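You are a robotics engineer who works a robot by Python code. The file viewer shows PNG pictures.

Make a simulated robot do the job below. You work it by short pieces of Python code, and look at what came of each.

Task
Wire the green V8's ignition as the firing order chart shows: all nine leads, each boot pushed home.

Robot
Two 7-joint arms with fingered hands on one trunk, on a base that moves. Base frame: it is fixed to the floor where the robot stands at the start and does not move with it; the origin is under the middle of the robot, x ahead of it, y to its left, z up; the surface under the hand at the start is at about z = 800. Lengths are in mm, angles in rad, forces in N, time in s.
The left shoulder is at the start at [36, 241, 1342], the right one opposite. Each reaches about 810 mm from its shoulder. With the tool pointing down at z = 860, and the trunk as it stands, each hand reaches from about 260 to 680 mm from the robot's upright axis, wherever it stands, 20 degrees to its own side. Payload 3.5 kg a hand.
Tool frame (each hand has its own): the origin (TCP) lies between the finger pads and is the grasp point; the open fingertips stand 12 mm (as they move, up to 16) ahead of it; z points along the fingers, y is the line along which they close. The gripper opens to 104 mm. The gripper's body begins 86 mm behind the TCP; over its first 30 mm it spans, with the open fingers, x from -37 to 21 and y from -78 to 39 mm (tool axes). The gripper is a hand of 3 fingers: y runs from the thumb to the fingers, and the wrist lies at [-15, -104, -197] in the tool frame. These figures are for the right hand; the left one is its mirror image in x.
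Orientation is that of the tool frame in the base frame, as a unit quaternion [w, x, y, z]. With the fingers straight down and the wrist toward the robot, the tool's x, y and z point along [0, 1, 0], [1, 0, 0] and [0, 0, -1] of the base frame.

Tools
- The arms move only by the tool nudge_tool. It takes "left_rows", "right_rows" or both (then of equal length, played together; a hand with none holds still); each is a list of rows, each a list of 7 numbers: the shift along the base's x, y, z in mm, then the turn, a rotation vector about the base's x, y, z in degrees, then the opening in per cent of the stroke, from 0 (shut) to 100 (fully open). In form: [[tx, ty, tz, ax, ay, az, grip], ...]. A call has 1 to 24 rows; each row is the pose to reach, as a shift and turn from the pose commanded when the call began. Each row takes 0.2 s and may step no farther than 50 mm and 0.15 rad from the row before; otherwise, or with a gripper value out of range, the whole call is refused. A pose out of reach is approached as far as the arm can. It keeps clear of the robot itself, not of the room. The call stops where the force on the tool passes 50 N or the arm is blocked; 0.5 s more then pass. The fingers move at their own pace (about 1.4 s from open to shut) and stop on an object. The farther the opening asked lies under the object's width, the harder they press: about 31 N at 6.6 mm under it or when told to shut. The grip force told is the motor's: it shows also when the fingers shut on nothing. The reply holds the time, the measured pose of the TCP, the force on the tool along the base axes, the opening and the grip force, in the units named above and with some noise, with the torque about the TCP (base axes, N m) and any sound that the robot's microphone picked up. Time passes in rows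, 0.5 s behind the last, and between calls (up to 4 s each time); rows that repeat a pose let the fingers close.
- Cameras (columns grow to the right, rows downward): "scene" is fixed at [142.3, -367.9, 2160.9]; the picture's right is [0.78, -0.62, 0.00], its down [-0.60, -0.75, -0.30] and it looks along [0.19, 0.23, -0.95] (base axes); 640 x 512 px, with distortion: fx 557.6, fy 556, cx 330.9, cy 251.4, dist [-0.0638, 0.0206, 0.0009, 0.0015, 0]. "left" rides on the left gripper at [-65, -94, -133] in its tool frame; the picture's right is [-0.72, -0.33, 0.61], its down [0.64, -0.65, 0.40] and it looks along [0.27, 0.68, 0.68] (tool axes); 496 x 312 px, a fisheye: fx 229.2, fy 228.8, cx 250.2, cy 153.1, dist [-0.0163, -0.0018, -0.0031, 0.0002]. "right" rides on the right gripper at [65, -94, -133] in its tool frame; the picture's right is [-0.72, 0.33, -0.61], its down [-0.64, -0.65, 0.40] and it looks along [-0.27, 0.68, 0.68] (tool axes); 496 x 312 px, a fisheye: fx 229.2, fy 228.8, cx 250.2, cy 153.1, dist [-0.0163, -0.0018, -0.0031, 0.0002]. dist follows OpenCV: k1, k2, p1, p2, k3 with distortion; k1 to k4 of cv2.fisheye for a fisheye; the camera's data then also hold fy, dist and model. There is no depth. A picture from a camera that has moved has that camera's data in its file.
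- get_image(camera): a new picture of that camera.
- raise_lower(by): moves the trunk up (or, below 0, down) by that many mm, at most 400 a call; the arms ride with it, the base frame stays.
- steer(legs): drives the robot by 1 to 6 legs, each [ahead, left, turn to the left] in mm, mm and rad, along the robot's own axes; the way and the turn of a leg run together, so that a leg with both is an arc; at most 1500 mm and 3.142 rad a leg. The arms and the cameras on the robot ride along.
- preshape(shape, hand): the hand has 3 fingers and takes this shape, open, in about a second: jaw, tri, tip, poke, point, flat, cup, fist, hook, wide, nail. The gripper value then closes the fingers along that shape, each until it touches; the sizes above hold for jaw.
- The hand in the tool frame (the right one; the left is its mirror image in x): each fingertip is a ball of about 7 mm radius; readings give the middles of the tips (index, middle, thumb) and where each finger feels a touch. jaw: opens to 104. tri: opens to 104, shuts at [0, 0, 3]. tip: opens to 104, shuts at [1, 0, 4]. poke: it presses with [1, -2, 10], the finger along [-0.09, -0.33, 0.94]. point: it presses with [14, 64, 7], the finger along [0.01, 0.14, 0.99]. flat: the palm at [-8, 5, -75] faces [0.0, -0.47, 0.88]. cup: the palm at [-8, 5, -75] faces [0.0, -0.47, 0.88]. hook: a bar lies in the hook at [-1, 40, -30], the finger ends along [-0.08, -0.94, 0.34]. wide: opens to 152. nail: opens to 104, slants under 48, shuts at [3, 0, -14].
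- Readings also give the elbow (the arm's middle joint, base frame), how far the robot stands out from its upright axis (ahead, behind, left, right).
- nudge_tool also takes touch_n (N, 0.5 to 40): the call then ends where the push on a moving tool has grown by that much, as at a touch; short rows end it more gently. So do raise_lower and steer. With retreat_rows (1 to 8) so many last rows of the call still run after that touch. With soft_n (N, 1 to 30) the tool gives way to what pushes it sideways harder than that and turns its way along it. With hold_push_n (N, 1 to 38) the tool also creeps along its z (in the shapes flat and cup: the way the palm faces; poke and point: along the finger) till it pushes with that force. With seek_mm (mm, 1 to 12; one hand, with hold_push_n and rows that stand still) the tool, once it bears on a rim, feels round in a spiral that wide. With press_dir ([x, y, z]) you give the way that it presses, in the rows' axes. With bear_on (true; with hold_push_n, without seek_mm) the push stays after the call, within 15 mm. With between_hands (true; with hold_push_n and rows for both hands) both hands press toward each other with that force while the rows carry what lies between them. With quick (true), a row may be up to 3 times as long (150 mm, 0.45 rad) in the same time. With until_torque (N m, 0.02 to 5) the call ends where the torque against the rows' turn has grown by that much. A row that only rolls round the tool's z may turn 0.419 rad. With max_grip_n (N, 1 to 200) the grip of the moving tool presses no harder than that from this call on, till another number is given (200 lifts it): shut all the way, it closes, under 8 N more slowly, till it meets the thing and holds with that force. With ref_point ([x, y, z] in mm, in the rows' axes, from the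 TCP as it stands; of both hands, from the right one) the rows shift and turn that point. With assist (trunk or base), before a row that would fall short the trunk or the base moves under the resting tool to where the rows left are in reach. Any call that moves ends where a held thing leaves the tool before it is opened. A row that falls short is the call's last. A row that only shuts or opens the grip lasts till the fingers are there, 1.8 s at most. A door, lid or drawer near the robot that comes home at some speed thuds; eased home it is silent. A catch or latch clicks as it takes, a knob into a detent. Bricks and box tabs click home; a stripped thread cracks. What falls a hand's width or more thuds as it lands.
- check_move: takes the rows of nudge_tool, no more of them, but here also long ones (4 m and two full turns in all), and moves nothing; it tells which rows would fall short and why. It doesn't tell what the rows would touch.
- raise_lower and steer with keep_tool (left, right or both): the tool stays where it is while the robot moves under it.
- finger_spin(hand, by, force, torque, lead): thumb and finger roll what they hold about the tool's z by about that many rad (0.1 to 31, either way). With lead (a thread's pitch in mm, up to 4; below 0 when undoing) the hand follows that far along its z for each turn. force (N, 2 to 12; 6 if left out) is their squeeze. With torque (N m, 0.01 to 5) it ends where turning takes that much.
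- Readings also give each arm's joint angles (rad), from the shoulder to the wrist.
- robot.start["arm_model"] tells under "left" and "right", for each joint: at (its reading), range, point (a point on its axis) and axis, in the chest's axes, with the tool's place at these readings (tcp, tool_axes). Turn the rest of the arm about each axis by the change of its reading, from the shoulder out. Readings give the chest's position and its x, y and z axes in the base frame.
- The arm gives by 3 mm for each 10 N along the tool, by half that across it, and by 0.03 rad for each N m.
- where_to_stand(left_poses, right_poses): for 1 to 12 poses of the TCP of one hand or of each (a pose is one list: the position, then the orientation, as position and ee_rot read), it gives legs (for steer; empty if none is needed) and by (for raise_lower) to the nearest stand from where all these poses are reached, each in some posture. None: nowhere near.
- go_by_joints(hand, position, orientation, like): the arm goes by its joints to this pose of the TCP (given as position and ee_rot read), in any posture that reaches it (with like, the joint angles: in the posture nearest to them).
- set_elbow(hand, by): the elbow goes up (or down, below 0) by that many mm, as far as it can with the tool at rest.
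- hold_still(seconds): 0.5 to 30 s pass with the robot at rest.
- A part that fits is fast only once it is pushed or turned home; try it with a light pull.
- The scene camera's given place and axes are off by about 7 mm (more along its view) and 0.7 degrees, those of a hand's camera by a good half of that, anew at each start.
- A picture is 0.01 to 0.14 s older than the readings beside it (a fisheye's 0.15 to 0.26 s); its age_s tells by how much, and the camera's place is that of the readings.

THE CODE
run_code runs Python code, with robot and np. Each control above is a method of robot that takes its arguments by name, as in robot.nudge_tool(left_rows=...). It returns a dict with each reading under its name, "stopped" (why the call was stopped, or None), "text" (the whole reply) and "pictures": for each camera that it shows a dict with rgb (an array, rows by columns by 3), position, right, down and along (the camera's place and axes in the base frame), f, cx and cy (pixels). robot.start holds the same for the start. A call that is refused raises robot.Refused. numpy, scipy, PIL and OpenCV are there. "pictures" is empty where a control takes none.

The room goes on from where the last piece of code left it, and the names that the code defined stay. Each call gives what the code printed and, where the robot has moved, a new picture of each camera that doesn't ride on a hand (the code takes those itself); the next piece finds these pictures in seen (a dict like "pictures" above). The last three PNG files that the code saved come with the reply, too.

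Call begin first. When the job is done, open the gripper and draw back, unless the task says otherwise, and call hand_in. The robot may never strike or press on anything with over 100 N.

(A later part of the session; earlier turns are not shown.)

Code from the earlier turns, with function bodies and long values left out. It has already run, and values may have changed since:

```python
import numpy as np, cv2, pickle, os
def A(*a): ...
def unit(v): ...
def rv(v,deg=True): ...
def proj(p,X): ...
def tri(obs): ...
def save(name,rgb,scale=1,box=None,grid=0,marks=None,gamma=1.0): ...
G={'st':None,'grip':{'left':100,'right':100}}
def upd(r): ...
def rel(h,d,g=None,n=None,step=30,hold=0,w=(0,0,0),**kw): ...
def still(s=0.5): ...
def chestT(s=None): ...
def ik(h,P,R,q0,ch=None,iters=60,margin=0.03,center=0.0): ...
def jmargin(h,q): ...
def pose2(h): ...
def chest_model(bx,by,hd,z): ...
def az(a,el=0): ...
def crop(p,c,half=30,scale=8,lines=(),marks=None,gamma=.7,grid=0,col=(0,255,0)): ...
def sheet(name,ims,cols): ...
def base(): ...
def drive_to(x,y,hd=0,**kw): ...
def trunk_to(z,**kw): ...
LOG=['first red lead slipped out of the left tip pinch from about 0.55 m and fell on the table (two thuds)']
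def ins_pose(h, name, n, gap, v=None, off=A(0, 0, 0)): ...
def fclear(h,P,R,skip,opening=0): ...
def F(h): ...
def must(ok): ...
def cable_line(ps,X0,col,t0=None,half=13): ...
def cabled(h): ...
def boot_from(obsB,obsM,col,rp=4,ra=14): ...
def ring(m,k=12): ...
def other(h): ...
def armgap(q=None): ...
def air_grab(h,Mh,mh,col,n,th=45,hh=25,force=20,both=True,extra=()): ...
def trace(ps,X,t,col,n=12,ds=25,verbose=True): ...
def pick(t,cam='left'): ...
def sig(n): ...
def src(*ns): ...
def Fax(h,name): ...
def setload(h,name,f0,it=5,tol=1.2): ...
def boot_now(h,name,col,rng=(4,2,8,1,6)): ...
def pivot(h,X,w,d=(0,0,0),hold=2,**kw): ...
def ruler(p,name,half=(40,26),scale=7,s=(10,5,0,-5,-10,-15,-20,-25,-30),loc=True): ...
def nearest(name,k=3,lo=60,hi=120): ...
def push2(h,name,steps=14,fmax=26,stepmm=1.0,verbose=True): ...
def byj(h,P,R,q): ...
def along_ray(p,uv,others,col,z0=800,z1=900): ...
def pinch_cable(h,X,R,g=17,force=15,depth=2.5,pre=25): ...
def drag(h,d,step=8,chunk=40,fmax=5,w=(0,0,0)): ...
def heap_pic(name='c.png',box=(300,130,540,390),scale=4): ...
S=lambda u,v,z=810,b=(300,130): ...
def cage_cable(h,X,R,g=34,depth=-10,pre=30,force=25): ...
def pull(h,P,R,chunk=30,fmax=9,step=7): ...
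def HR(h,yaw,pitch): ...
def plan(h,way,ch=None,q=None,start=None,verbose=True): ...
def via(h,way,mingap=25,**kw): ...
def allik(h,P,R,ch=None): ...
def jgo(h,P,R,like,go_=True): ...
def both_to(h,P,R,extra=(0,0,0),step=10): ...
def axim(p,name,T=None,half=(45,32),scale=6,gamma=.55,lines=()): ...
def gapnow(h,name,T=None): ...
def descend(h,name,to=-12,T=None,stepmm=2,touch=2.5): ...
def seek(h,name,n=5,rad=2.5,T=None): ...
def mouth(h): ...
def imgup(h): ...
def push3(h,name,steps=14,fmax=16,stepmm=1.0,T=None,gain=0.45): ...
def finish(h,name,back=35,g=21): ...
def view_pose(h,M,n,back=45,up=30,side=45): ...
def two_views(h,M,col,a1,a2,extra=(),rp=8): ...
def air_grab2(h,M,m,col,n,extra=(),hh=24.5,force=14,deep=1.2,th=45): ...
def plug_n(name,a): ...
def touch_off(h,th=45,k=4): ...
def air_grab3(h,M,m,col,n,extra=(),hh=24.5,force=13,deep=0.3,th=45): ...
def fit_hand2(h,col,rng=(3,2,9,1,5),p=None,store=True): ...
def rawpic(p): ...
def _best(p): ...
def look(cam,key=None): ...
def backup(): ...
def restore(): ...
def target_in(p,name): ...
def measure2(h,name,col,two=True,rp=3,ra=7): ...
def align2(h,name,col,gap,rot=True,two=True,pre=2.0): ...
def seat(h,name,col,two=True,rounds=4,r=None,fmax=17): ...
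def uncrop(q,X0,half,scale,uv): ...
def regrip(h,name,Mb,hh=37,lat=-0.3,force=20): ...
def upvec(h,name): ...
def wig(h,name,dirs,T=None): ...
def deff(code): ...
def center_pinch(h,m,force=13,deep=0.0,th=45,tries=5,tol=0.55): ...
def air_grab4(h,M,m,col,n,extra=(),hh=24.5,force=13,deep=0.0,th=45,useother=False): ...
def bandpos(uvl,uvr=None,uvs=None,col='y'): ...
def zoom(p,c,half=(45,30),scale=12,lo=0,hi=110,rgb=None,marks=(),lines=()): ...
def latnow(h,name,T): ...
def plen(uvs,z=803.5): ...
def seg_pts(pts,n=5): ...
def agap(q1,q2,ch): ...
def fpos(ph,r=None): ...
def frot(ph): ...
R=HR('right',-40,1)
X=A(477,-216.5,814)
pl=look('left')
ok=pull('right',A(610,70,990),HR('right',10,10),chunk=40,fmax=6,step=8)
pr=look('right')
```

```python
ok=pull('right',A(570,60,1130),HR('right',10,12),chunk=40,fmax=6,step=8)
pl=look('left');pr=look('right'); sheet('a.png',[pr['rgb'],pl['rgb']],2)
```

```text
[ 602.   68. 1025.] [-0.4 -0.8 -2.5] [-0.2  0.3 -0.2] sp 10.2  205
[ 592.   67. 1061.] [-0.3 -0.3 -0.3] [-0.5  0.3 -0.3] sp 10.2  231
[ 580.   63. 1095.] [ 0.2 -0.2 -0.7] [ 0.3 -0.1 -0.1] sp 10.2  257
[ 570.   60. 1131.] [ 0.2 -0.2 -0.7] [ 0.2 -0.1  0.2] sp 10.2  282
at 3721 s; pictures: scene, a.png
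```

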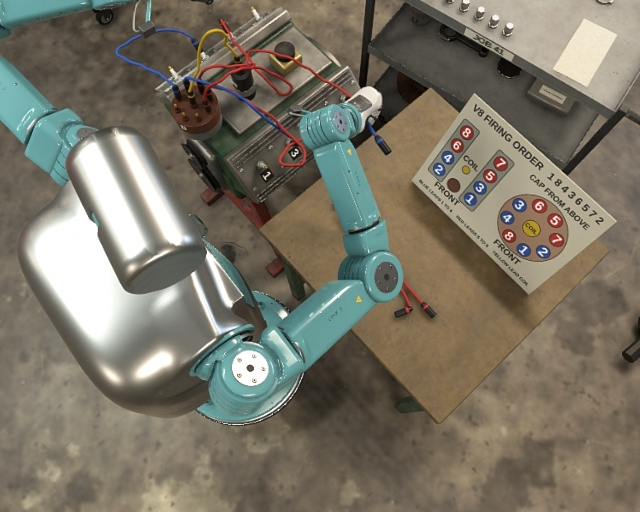

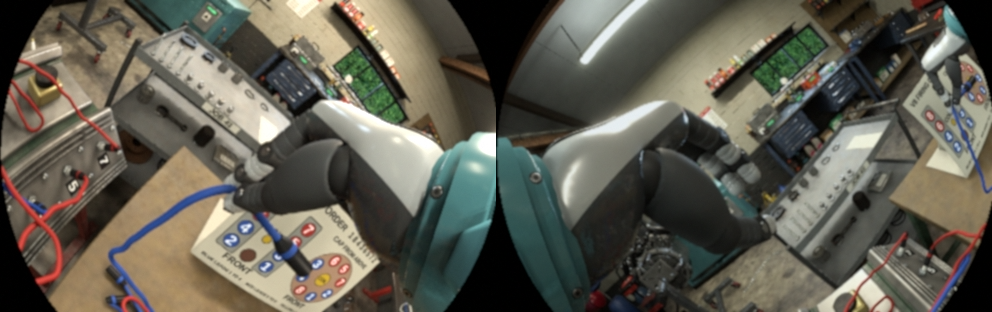

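```python
via('left',[(A(450,270,1230),HR('left',-60,10))])
pl=look('left'); save('a.png',pl['rgb'],scale=2)
```

```text
left path: margin 0.33 clear 229 armgap 119 [ 1.1  1.1 -0.4  1.9  1.8 -1.5 -0.3]
at 3725 s; pictures: scene, a.png
```

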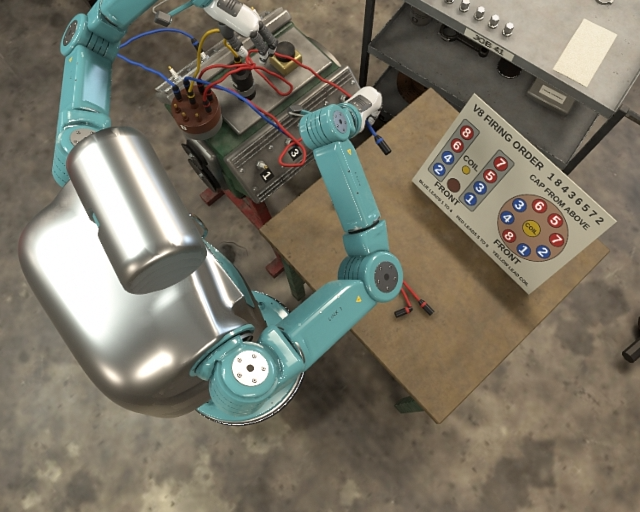

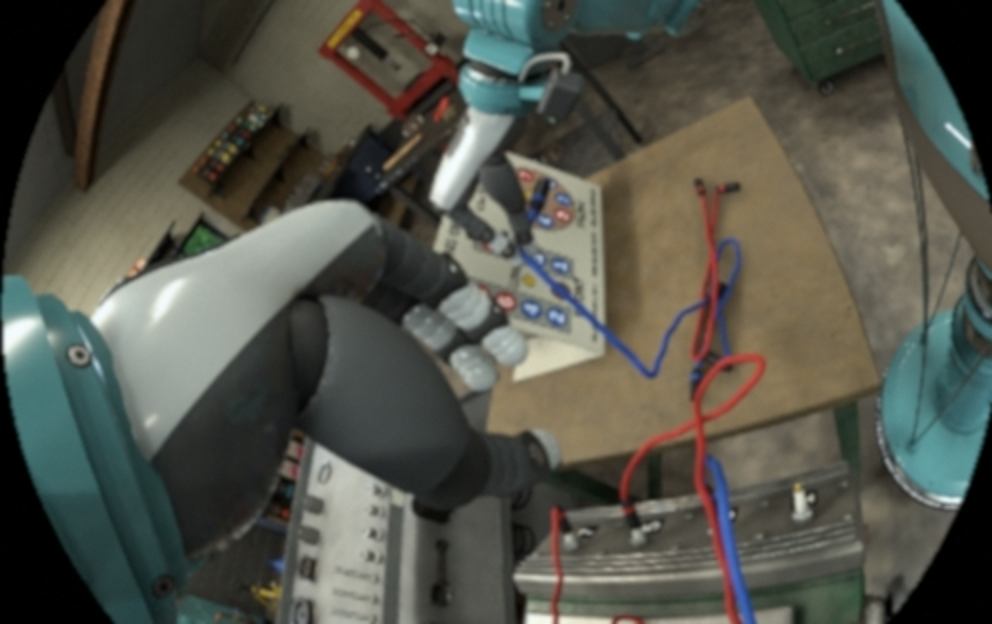

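```python
ims=[]
for P_ in (A(575,40,1180),A(575,20,1230),A(570,0,1280)):
    ok=pull('right',P_,HR('right',10,20),chunk=30,fmax=5,step=7)
    pl=look('left'); ims.append(crop(pl,(350,150),90,3) if 0 else pl['rgb'][40:260,260:440])
    if not ok: break
import cv2
sheet('a.png',[cv2.resize(i,None,fx=2.5,fy=2.5,interpolation=cv2.INTER_CUBIC) for i in ims],3)
```

```text
[ 573.   50. 1153.] [-0.1 -0.7 -0.3] [ 0.4 -0.4  0.3] sp 10.2  294
[ 575.   40. 1180.] [-0.3  0.  -0.7] [-0.  -0.3  0.1] sp 10.2  311
[ 574.   31. 1205.] [-0.2 -0.  -0.6] [-0.1 -0.4  0.1] sp 10.2  325
[ 576.   21. 1229.] [-0.   0.3 -0.3] [-0.1  0.4  0.2] sp 10.2  339
[ 572.    9. 1254.] [-0.4  0.2 -0.6] [-0.3  0.2 -0.1] sp 10.2  359
[ 570.    1. 1281.] [-0.4 -0.2 -0.7] [-0.2 -0.   0.1] sp 10.2  379
at 3735 s; pictures: scene, a.png
```

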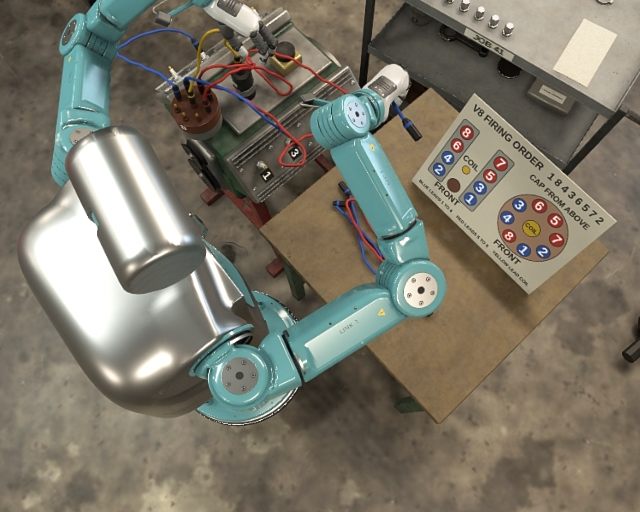

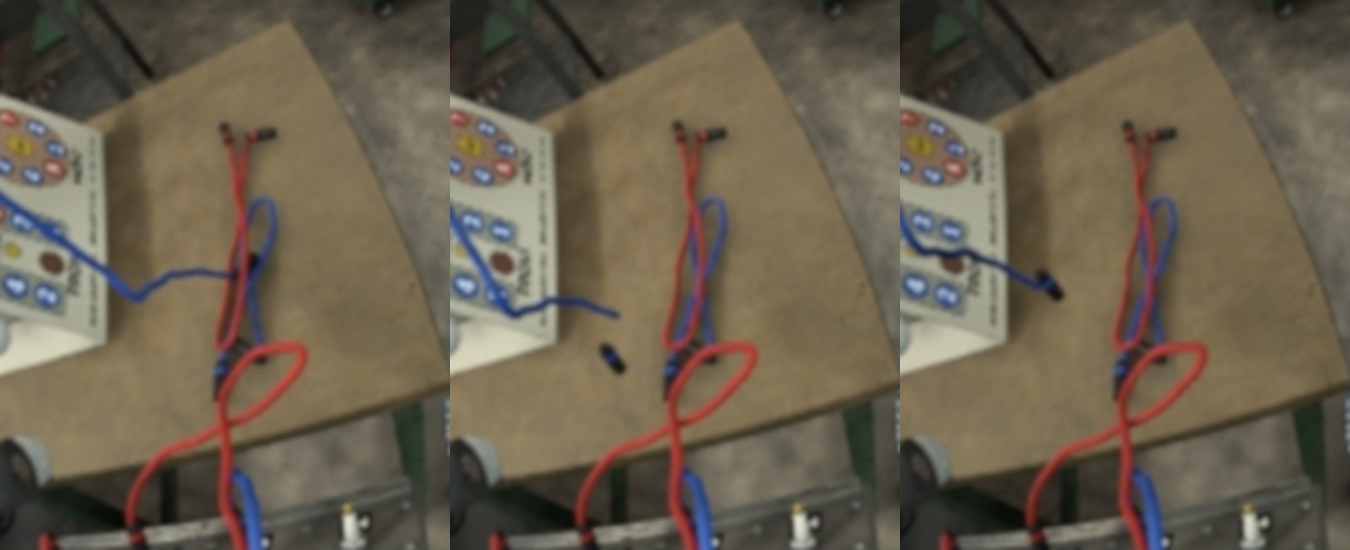

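```python
LOG.append('drawing blue 1 from the heap slid red 8 ~9 cm along the table')
trunk_to(1400)
print(pose2('right')[0].round(0),pose2('left')[0].round(0))
Rr=HR('right',25,35); Rr=rv(Rr[:,2]*0)@Rr
Rr=rv(az(25)*25)@Rr     # roll: the long part leaves upward
ok=pull('right',A(520,-70,1340),Rr,chunk=40,fmax=5,step=8)
via('left',[(A(500,170,1330),HR('left',-45,35))],g=38)
still(2)
pl=look('left');pr=look('right'); save('a.png',pr['rgb'],scale=2,grid=20); save('b.png',pl['rgb'],scale=2,grid=20)
print(pose2('right')[1].round(2))
```

```text
[ 570.    1. 1388.] [ 449.  273. 1338.]
[ 554.  -22. 1374.] [-0.3  0.4 -1. ] [0.2 0.  0.8] sp 10.2  461
[ 534.  -46. 1354.] [ 0.2 -0.4 -0.4] [ 0.2 -0.2  0.4] sp 10.2  417
[ 521.  -72. 1340.] [-0.1 -0.2 -0.6] [0.2 0.2 0.3] sp 10.2  386
left path: margin 0.38 clear 264 armgap 259 [ 0.8  0.9 -0.4  2.1  1.3 -0.9  0.1]
[[-0.38  0.85  0.37]
 [ 0.82  0.13  0.56]
 [ 0.43  0.51 -0.74]]
at 3753 s; pictures: scene, a.png, b.png
```

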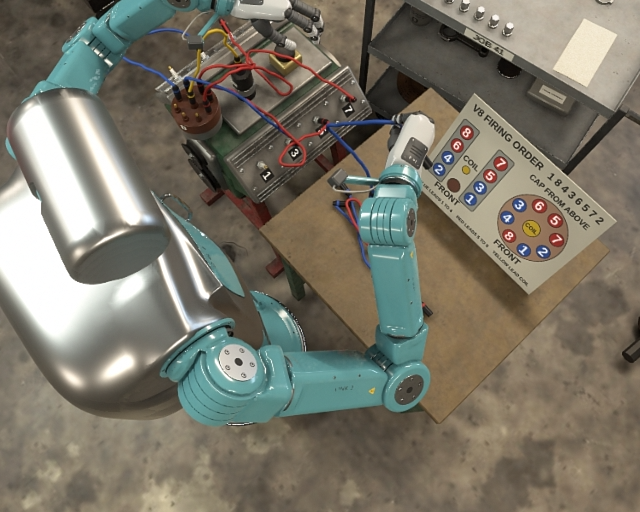

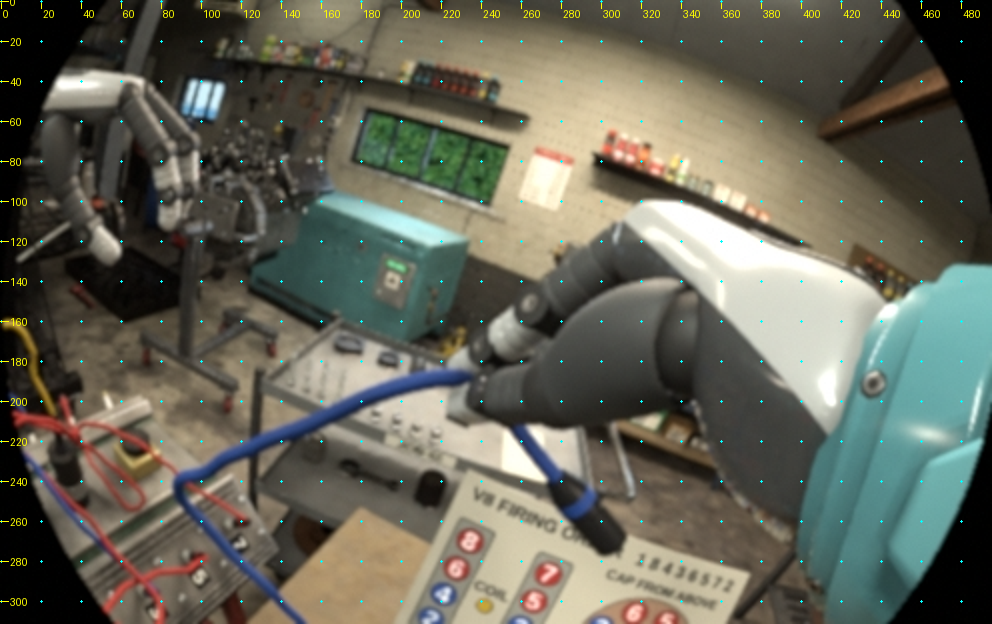

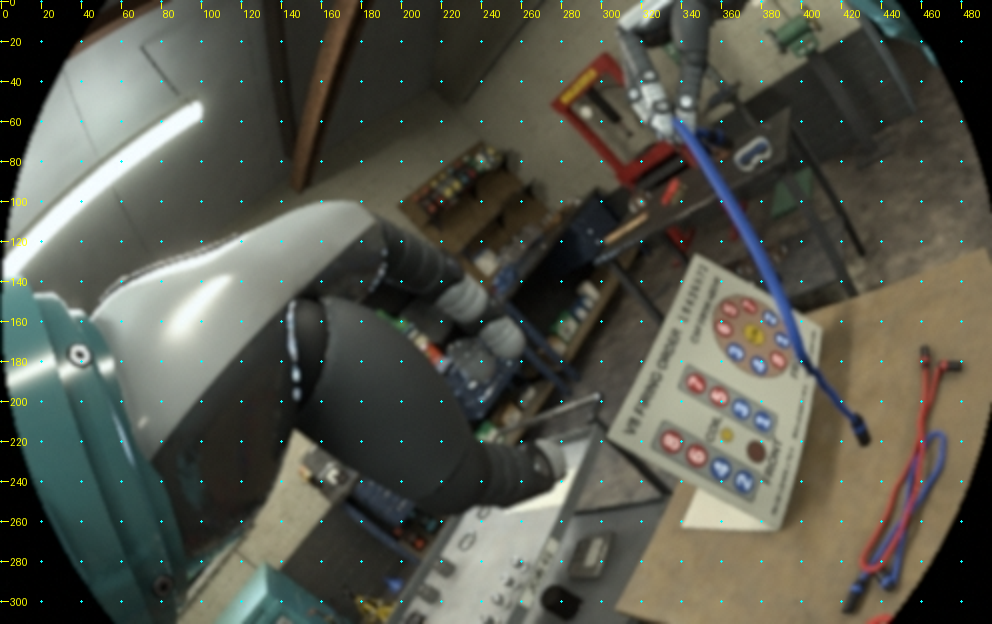

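```python
sc=look('scene')
Pr=pose2('right')[0]
for uv in [(388,121),(378,121),(368,122),(355,123),(342,124),(331,125)]:
    o=along_ray(sc,uv,[pr,pl],'b',1150,1420); print(uv,o,[round(float(np.linalg.norm(x-Pr))) for x in o])
print(tri([(pr,(276,238)),(pl,(352,68))]))
save('a.png',sc['rgb'],scale=5,box=(310,90,450,200),grid=10)
```

```text
(388, 121) [array([ 508.4,  -52.8, 1340.5])] [23]
(378, 121) [array([ 499.7,  -38.6, 1330.5])] [41]
(368, 122) [array([ 492.9,  -22.1, 1312. ])] [64]
(355, 123) [array([ 482.9,   -0.5, 1290. ])] [95]
(342, 124) [array([ 473.1,   23.2, 1264.5])] [131]
(331, 125) [array([ 464.2,   44. , 1242. ])] [162]
(array([ 523.07, -108.78, 1313.68]), array([[-0.02,  0.06],
       [-0.11, -0.04]]))
at 3753 s; pictures: a.png
```

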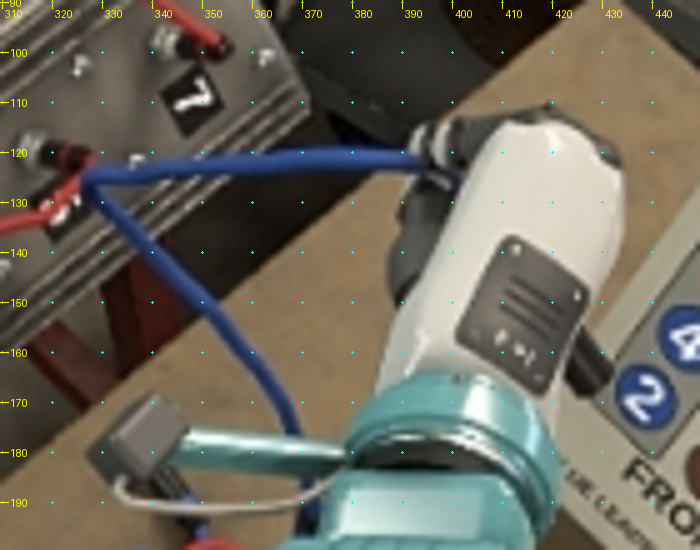

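```python
X=A(494.5,-26,1316.5); t=unit(A(483-500,-0.5+38.6,1290-1330.5))
ch=chestT(); qr=A(G['st']['right_joint angles']); ql=A(G['st']['left_joint angles'])
def aroundR(t,ang,tilt=0):
    z0=unit(A(0,0,-1)+t*t[2]); y0=np.cross(z0,t); R=np.array([t,y0,z0]).T
    R=rv(t*ang)@R
    return rv(R[:,1]*tilt)@R
for ang in (0,-20,-40,-60):
  for tilt in (0,-12,12):
    R=aroundR(t,ang,tilt); q,e,_=ik('left',X+R[:,2]*9,R,ql,ch,iters=80,center=0.15)
    print(ang,tilt,R[:,2].round(2),round(e),round(float(jmargin('left',q).min()),2),agap(q,qr,ch))
```

```text
0 0 [ 0.28 -0.64 -0.72] 0 0.35 (43, 'cam', 'cam')
0 -12 [ 0.34 -0.76 -0.56] 0 0.36 (60, 'cam', 'cam')
0 12 [ 0.22 -0.49 -0.85] 0 0.43 (28, 'cam', 'cam')
-20 0 [ 0.58 -0.46 -0.67] 0 0.19 (-11, 'cam', 'cam')
-20 -12 [ 0.63 -0.58 -0.51] 0 0.33 (14, 'cam', 'cam')
-20 12 [ 0.51 -0.31 -0.8 ] 0 0.04 (-23, 'cam', 'cam')
-40 0 [ 0.8  -0.23 -0.55] 0 0.13 (-12, 'cam', 'cam')
-40 -12 [ 0.85 -0.36 -0.39] 0 0.24 (6, 'cam', 'cam')
-40 12 [ 0.73 -0.08 -0.68] 0 0.03 (-19, 'cam', 'wrist')
-60 0 [ 0.93  0.03 -0.36] 0 0.07 (8, 'cam', 'wrist')
-60 -12 [ 0.97 -0.1  -0.21] 0 0.19 (37, 'cam', 'wrist')
-60 12 [ 0.85  0.17 -0.5 ] 0 0.03 (-16, 'cam', 'wrist')
at 3753 s; pictures: none, as the robot has not moved
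```

```python
R=aroundR(t,5,-6)
via('left',[(X-R[:,2]*70,R),(X-R[:,2]*35,R)],g=38)
still(1.0)
pl=look('left');pr=look('right');sc=look('scene')
X2,t2,info=cable_line([pl,pr],X,'b',t); print(X2,t2,info)
save('a.png',pl['rgb'],scale=2,marks=[proj(pl,X2)[0],proj(pl,X2+t2*15)[0]]);save('b.png',pr['rgb'],scale=2,marks=[proj(pr,X2)[0],proj(pr,X2+t2*15)[0]])
```

```text
left path: margin 0.25 clear 236 armgap 101 [ 1.2  0.4 -0.9  2.2  0.7 -1.6  2. ]
[ 491.37  -27.43 1316.9 ] [-0.37  0.62 -0.69] {'sc': [0.82, 0.84], 'cond': 0.43, 'res': array([-0., -0.])}
at 3760 s; pictures: scene, a.png, b.png
```

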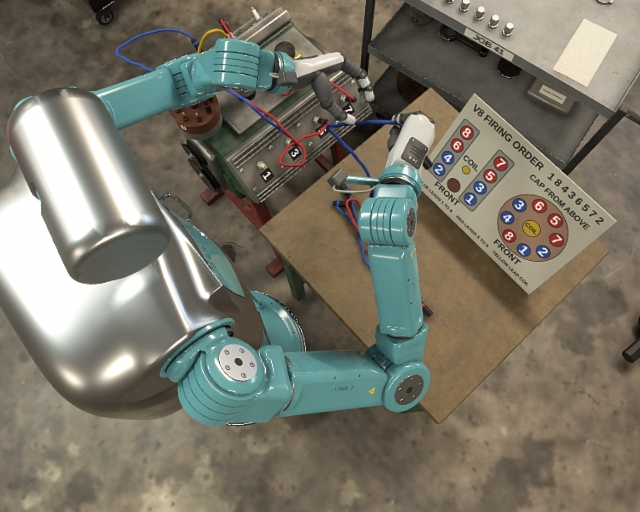

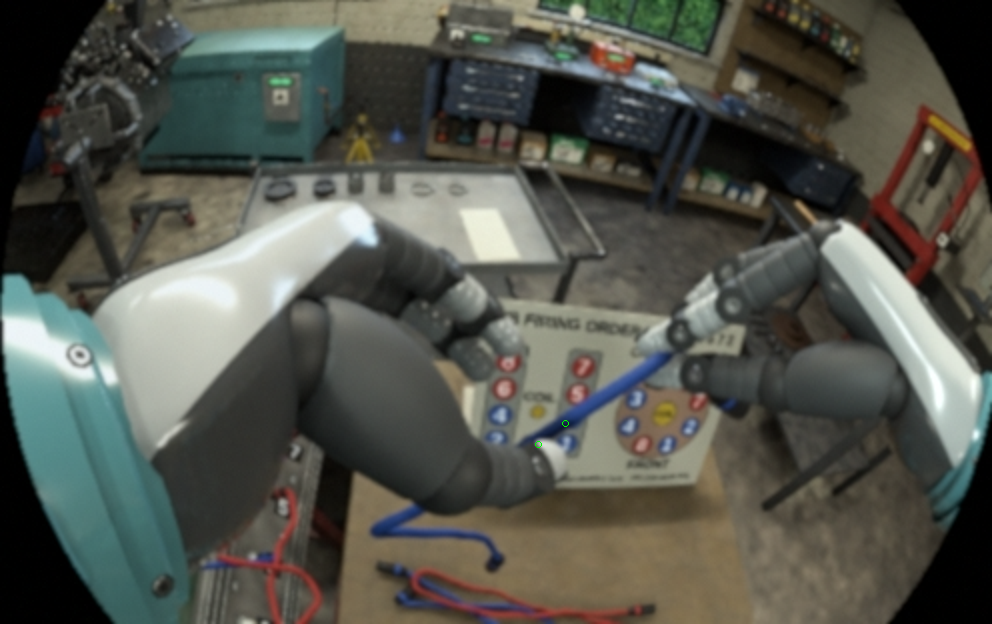

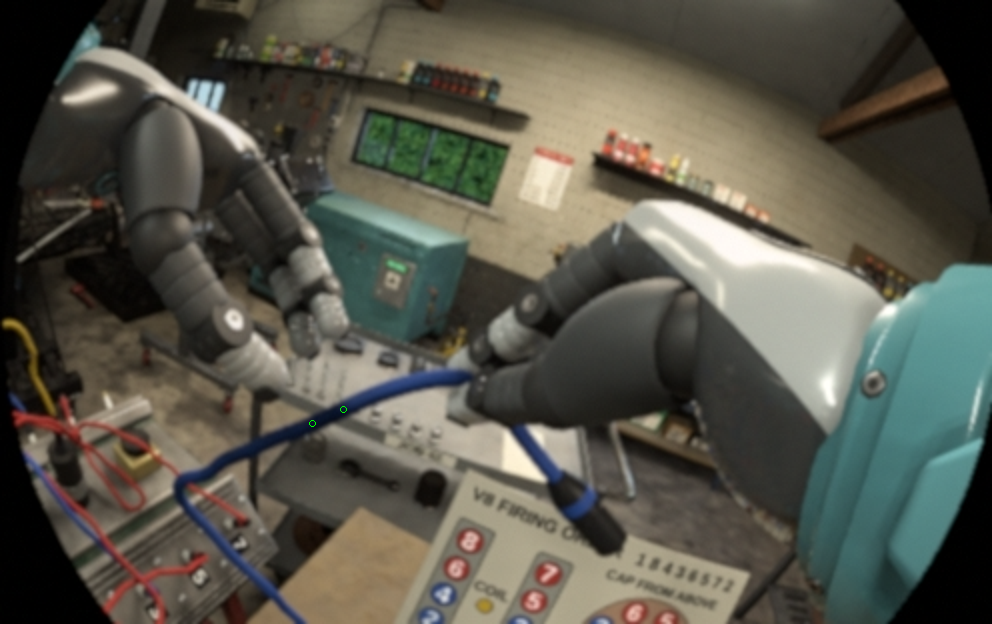

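```python
cage_cable('left',X2,R,g=38,depth=-9,force=18)
print(F('left'),F('right'))
```

```text
off aim [ 0.4 -1.4 -0.6] [-0.5  0.1 -1.2]
18 left w 0.3 gf 17.8 tips [[-6.6, 1.0, 4.4], [11.1, 0.1, 3.2], [0.6, -5.0, 2.5]] touch None
left tip spread 5.5 gf 17.8
[ 1.97 -0.45  0.58] [-1.55  0.19 -0.46]
at 3768 s; pictures: scene, a.png
```

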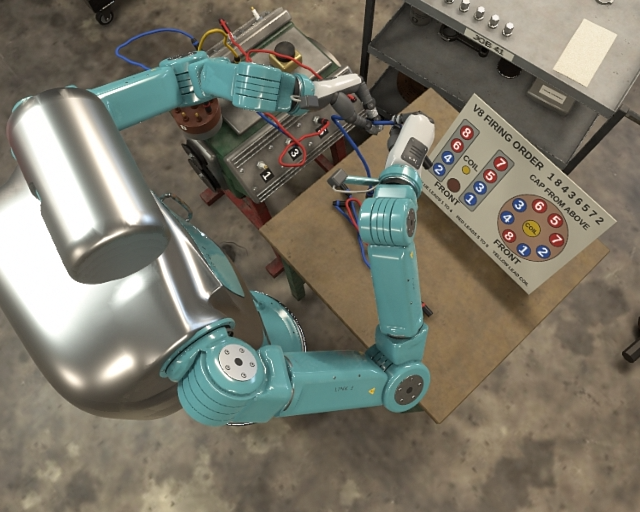

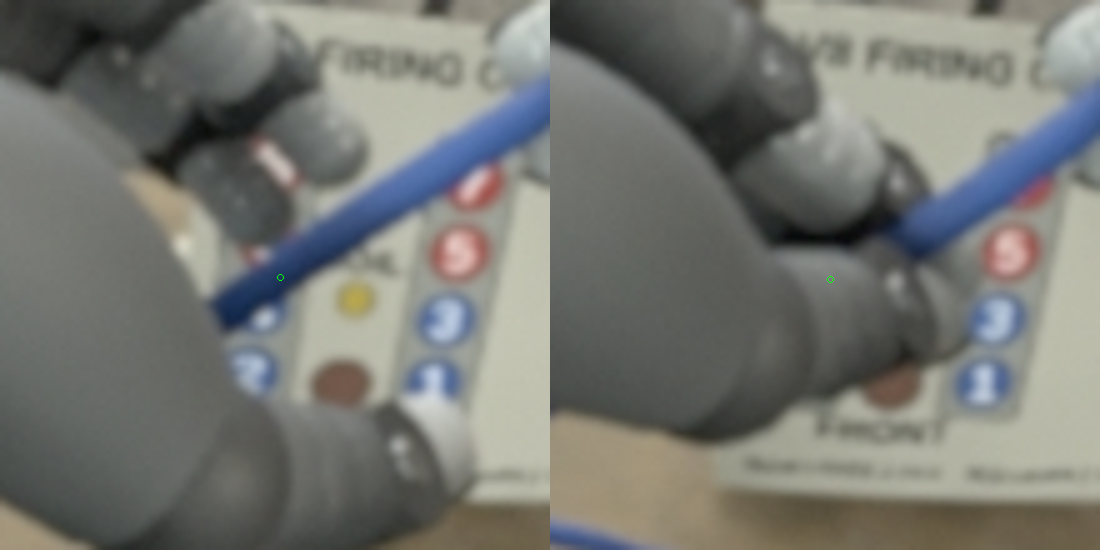

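```python
pl=look('left');pr=look('right')
save('a.png',pr['rgb'],scale=6,box=(100,130,270,260),gamma=0.7); save('b.png',pl['rgb'],scale=6,box=(190,130,360,270),gamma=0.7)
```

```text
at 3773 s; pictures: a.png, b.png
```

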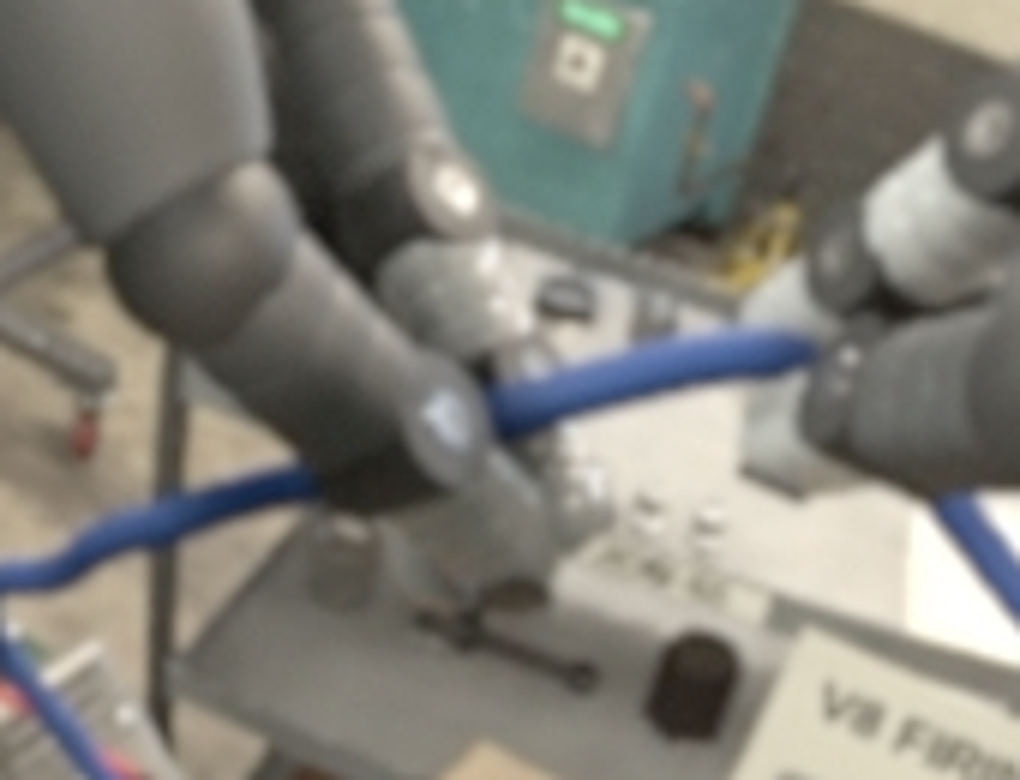

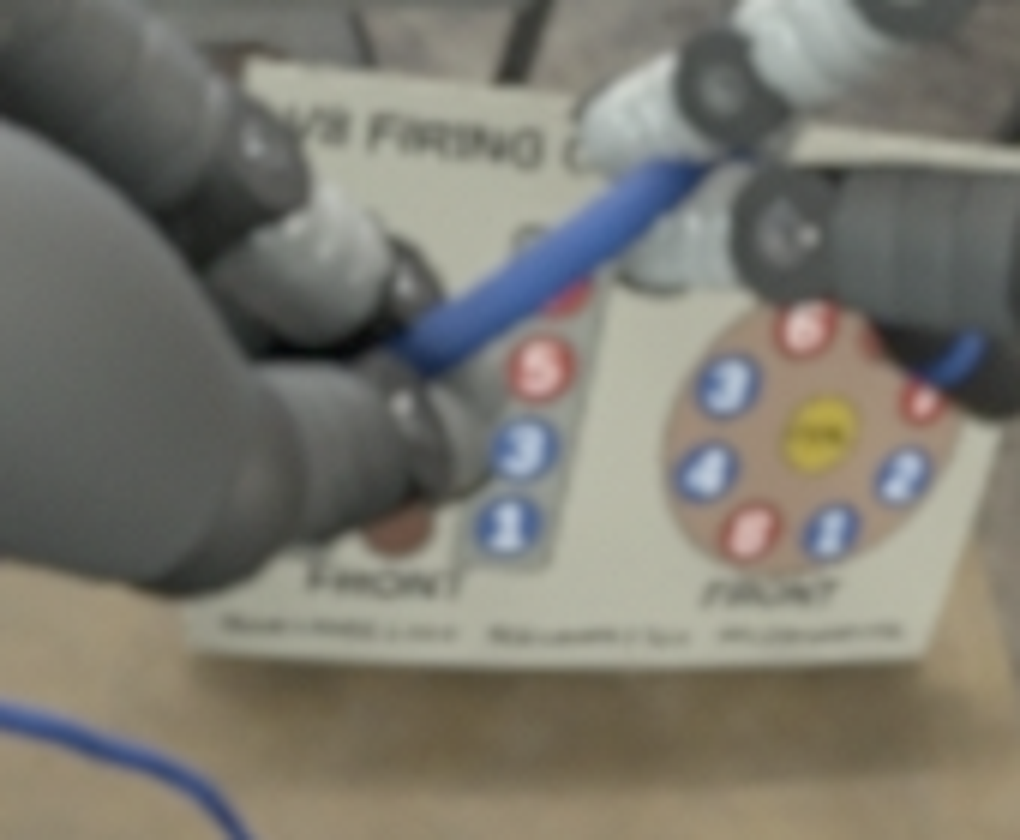

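```python
for i in range(4):
    rel('left',t2*1.5,hold=2); print(F('left').round(1),F('right').round(1),round(F('right')@t2,1))
    if np.linalg.norm(F('right'))>4: break
rel('left',-t2*1.5*(i+1),hold=2); print(F('left').round(1),F('right').round(1))
```

```text
[ 2.8 -2.1  0.8] [-3.2  1.9 -2. ] 3.7
[ 2.4 -1.2  1. ] [-2.2  1.  -0.8]
at 3776 s; pictures: scene
```

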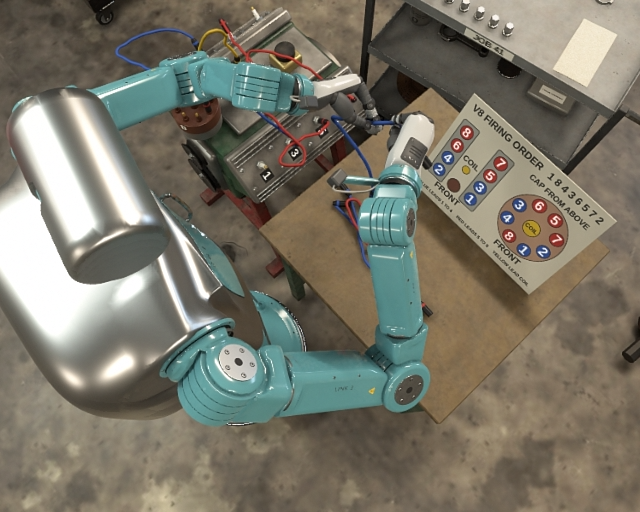

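```python
rel('left',-t2*1.5,hold=1)
rel('right',(0,0,0),g=40,hold=4,max_grip_n=200)
P,Rr=pose2('right'); rel('right',-Rr[:,2]*60,n=5,touch_n=3); 
rel('right',A(-20,-80,0),n=4)
upd(robot.preshape(shape='tip',hand='right')); G['grip']['right']=30
rel('right',(0,0,0),g=30,hold=2)
ok=pull('left',A(500,20,1380),HR('left',-10,42),chunk=30,fmax=3,step=8)
still(1.5)
pl=look('left');pr=look('right'); sheet('a.png',[pr['rgb'],pl['rgb']],2); print(cabled('left'),np.round(G['st']['left_joint angles'],2))
```

```text
[ 498.  -18. 1336.] [-0.3  0.  -0.5] [ 0.4  0.  -0.1] sp 3.0  280
[ 497.   -1. 1356.] [ 0.4  0.6 -0.7] [-0.3 -0.1 -0.1] sp 3.0  314
[ 499.   22. 1381.] [-0.2  0.4 -0.7] [ 0.1  0.1 -0.6] sp 3.0  344
left tip spread 3.0 gf 17.5
3.05 [ 1.43  0.39 -1.2   2.24  0.23 -1.72  1.26]
at 3794 s; pictures: scene, a.png
```

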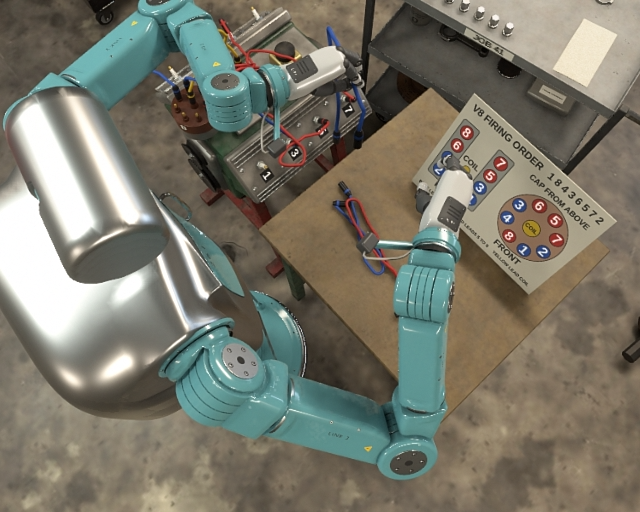

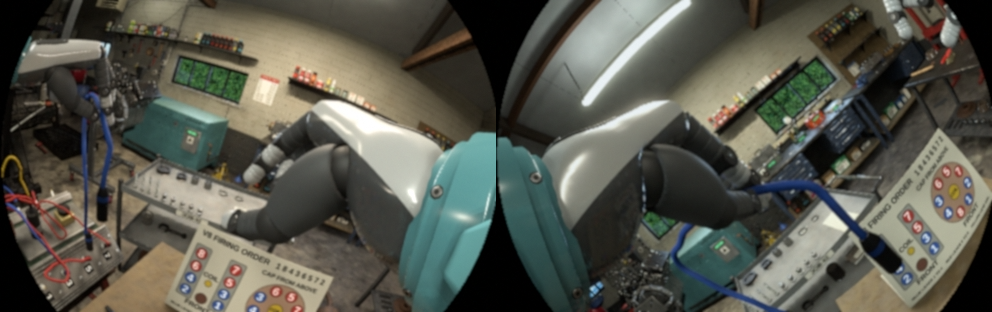

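```python
sc=look('scene')
save('a.png',pr['rgb'],scale=4,box=(20,40,200,290),grid=10); save('b.png',pl['rgb'],scale=3,box=(150,140,450,312),grid=10); save('c.png',sc['rgb'],scale=6,box=(300,10,400,160),grid=10)
```

```text
at 3794 s; pictures: a.png, b.png, c.png
```

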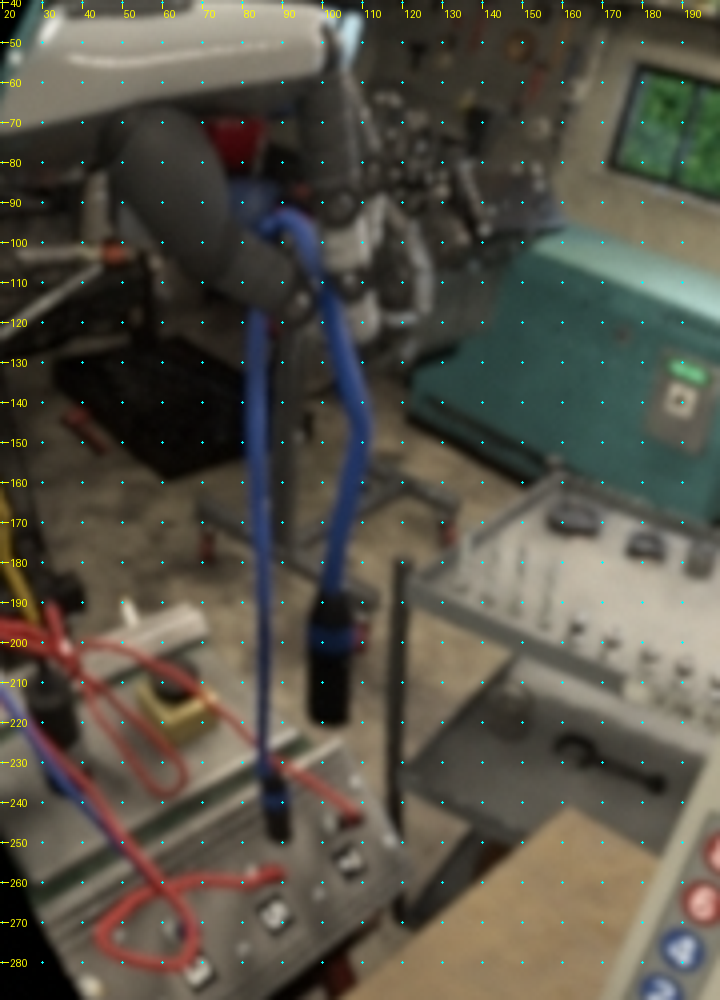

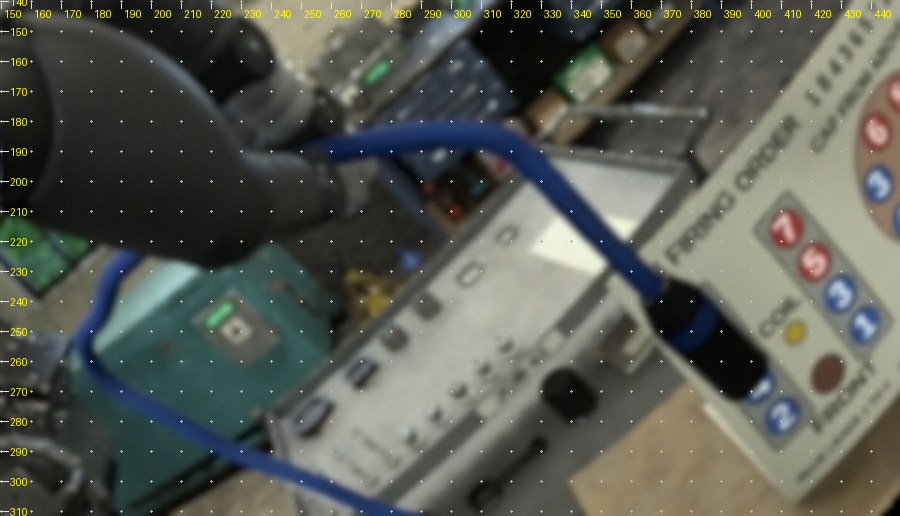

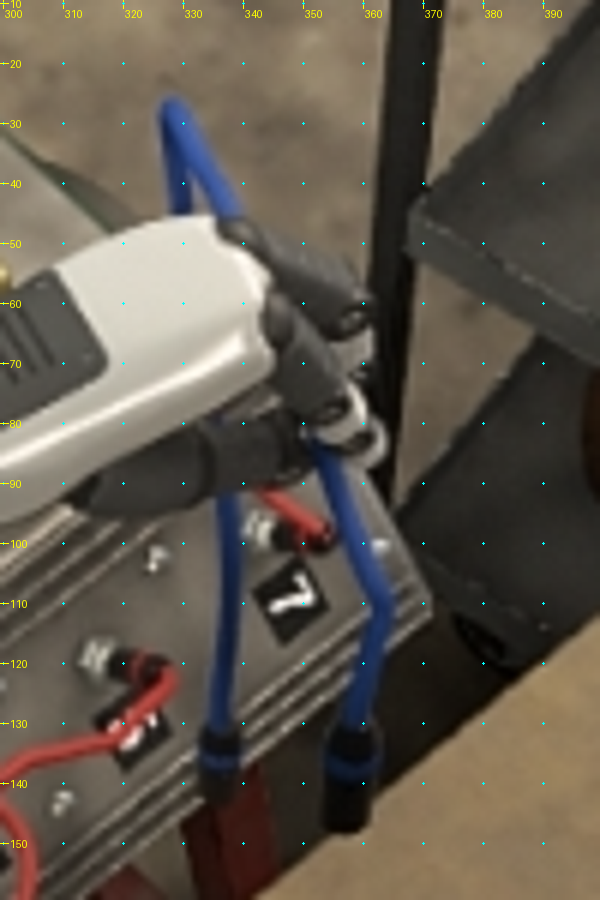

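```python
Pl=pose2('left')[0]
for nm,obs in [('short tail',[(pr,(102,188)),(pl,(367,236)),(sc,(359,131))]),('kink',[(pr,(110,147)),(pl,(318,185)),(sc,(363,110))]),('fold',[(pl,(178,256)),(sc,(328,27))]),('long tail',[(pr,(86,233)),(sc,(336,131))])]:
    X_,res=tri(obs); print(nm,X_.round(0),(X_-Pl).round(0),round(np.linalg.norm(X_-Pl)),np.abs(res).max().round(1))
```

```text
short tail [ 473.  -23. 1308.] [-25. -45. -73.] 90 1.2
kink [ 482.  -20. 1361.] [-16. -41. -20.] 49 3.6
fold [ 530.  134. 1377.] [ 32. 112.  -4.] 117 0.6
long tail [ 498.   69. 1146.] [   0.   47. -235.] 239 0.4
at 3794 s; pictures: none, as the robot has not moved
```

```python
Rh=rv(az(-15)*-25)@HR('left',-15,40)
n1=az(215); Hs=A(27,-0.5,44,-1,0)
for bx,by,z in ((-110,440,1430),(-130,400,1400),(-110,480,1400),(-150,440,1380)):
    ch=chest_model(bx,by,0,z); out=[]
    ql,e,_=ik('left',A(300,410,1340),Rh,[1.3,0.3,-1.1,2.1,0.2,-1.6,1.2],ch,iters=80,center=0.15)
    for gap in (90,-19):
        P,R=ins_pose('right','c1',n1,gap,v=Hs); s=allik('right',P,R,ch)
        out.append((s[0][0].round(1),s[0][1],agap(ql,s[0][0],ch)[0]) if s else None)
    print(bx,by,z,ql.round(1),round(e),round(float(jmargin('left',ql).min()),2),out)
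P,R=ins_pose('right','c1',n1,-19,v=Hs); print(fclear('right',P,R,'c1',4))
ok=pull('left',A(480,60,1420),Rh,chunk=30,fmax=3,step=8)
still(1.5); pr=look('right'); save('a.png',pr['rgb'],scale=2)
```

```text
-110 440 1430 [ 0.8  0.2 -1.   2.4 -0.1 -1.6  1.3] 0 0.09 [(array([ 0.8,  0.7, -1.2,  1.9,  1.4, -0.7, -1.6]), 0.64, 174), (array([ 0.6,  0.6, -1.1,  1.6,  1.5, -0.6, -2. ]), 0.95, 213)]
-130 400 1400 [ 1.1  0.5 -1.   2.5  0.1 -1.6  1.5] 0 0.05 [(array([ 0.9,  0.6, -1.2,  1.8,  1.4, -0.8, -1.5]), 0.68, 174), (array([ 0.9,  0.5, -1.4,  1.6,  1.6, -0.5, -1.8]), 0.92, 252)]
-110 480 1400 [ 1.   0.1 -1.1  2.3 -0.1 -1.8  1.4] 0 0.19 [(array([ 0.7,  0.8, -1.1,  2. ,  1.5, -0.8, -1.7]), 0.54, 174), (array([ 0.7,  0.7, -1.3,  1.7,  1.7, -0.6, -2. ]), 0.82, 183)]
-150 440 1380 [ 1.2  0.3 -1.1  2.3  0.2 -1.6  1.5] 0 0.2 [(array([ 1. ,  0.7, -1.3,  1.8, -1.5,  0.7,  1.5]), 0.69, 175), (array([ 0.8,  0.6, -1.3,  1.6,  1.6, -0.6, -1.9]), 0.93, 238)]
(4.6, 'c2')
[ 490.   41. 1401.] [-0.1  0.2 -0.5] [ 0.4  0.  -0.1] sp 3.0  324
[ 480.   59. 1421.] [ 0.3  0.2 -0.7] [ 0.1 -0.6 -0.3] sp 3.0  311
at 3799 s; pictures: scene, a.png
```

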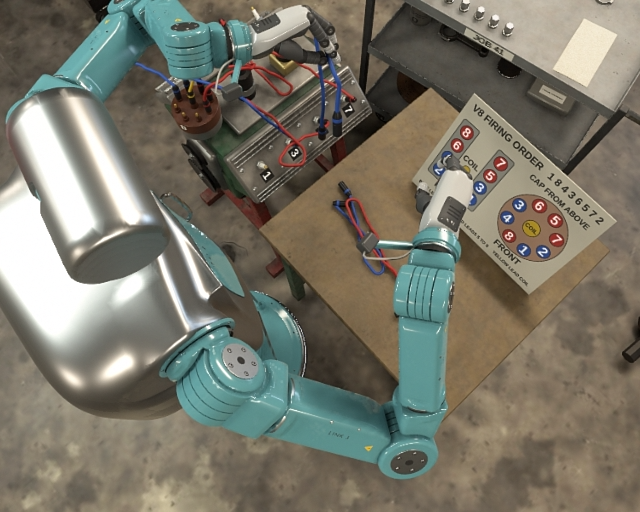

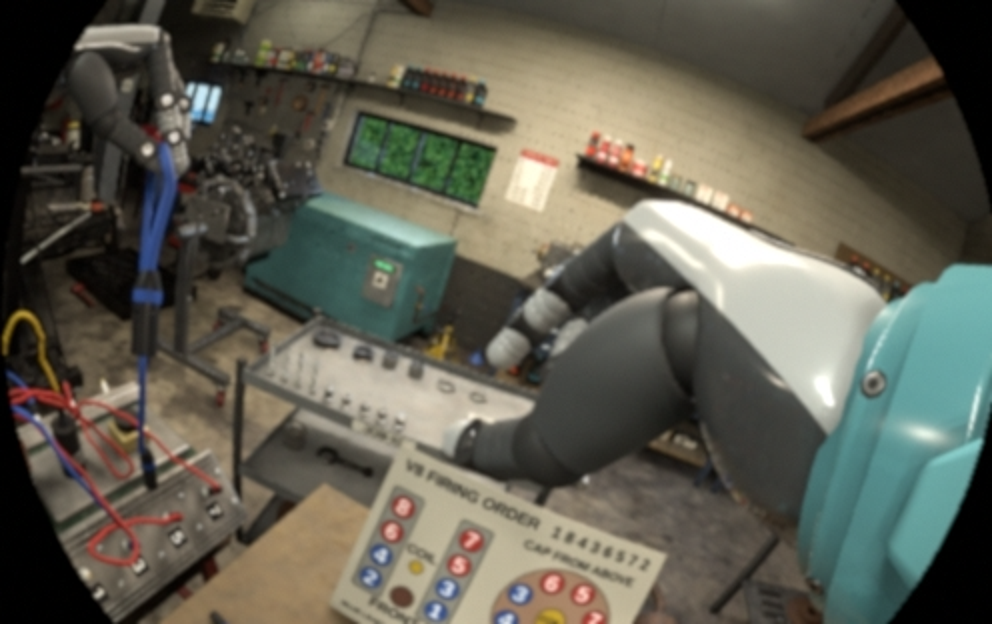

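```python
ok=pull('left',A(440,-50,1400),Rh,chunk=40,fmax=3,step=8)
via('right',[(A(400,-270,1200),HR('right',30,30))]) 
drive_to(-150,0,0); drive_to(-150,430,0)
print(base(),pose2('left')[0].round(0),pose2('right')[0].round(0))
still(2)
pl=look('left');pr=look('right');sc=look('scene'); save('a.png',pr['rgb'],scale=2,grid=20); save('b.png',pl['rgb'],scale=2,grid=20)
```

```text
[ 466.   25. 1416.] [-0.5 -0.1 -0.3] [-0.3 -0.2  0.4] sp 3.0  314
[ 453.  -15. 1406.] [-0.4 -0.3 -0.9] [-0.2 -0.4  0.2] sp 3.0  323
[ 441.  -49. 1401.] [-0.3 -0.2 -0.6] [-0.5 -0.   0.3] sp 3.0  334
right path: margin 0.06 clear 440 armgap 140 [-0.4  0.9  0.4  2.4  1.1 -0.8 -0. ]
  off right 4.2 mm 0.3 deg
[-147.7  428.    -0. ] [ 273.  371. 1400.] [ 231.  155. 1197.]
at 3820 s; pictures: scene, a.png, b.png
```

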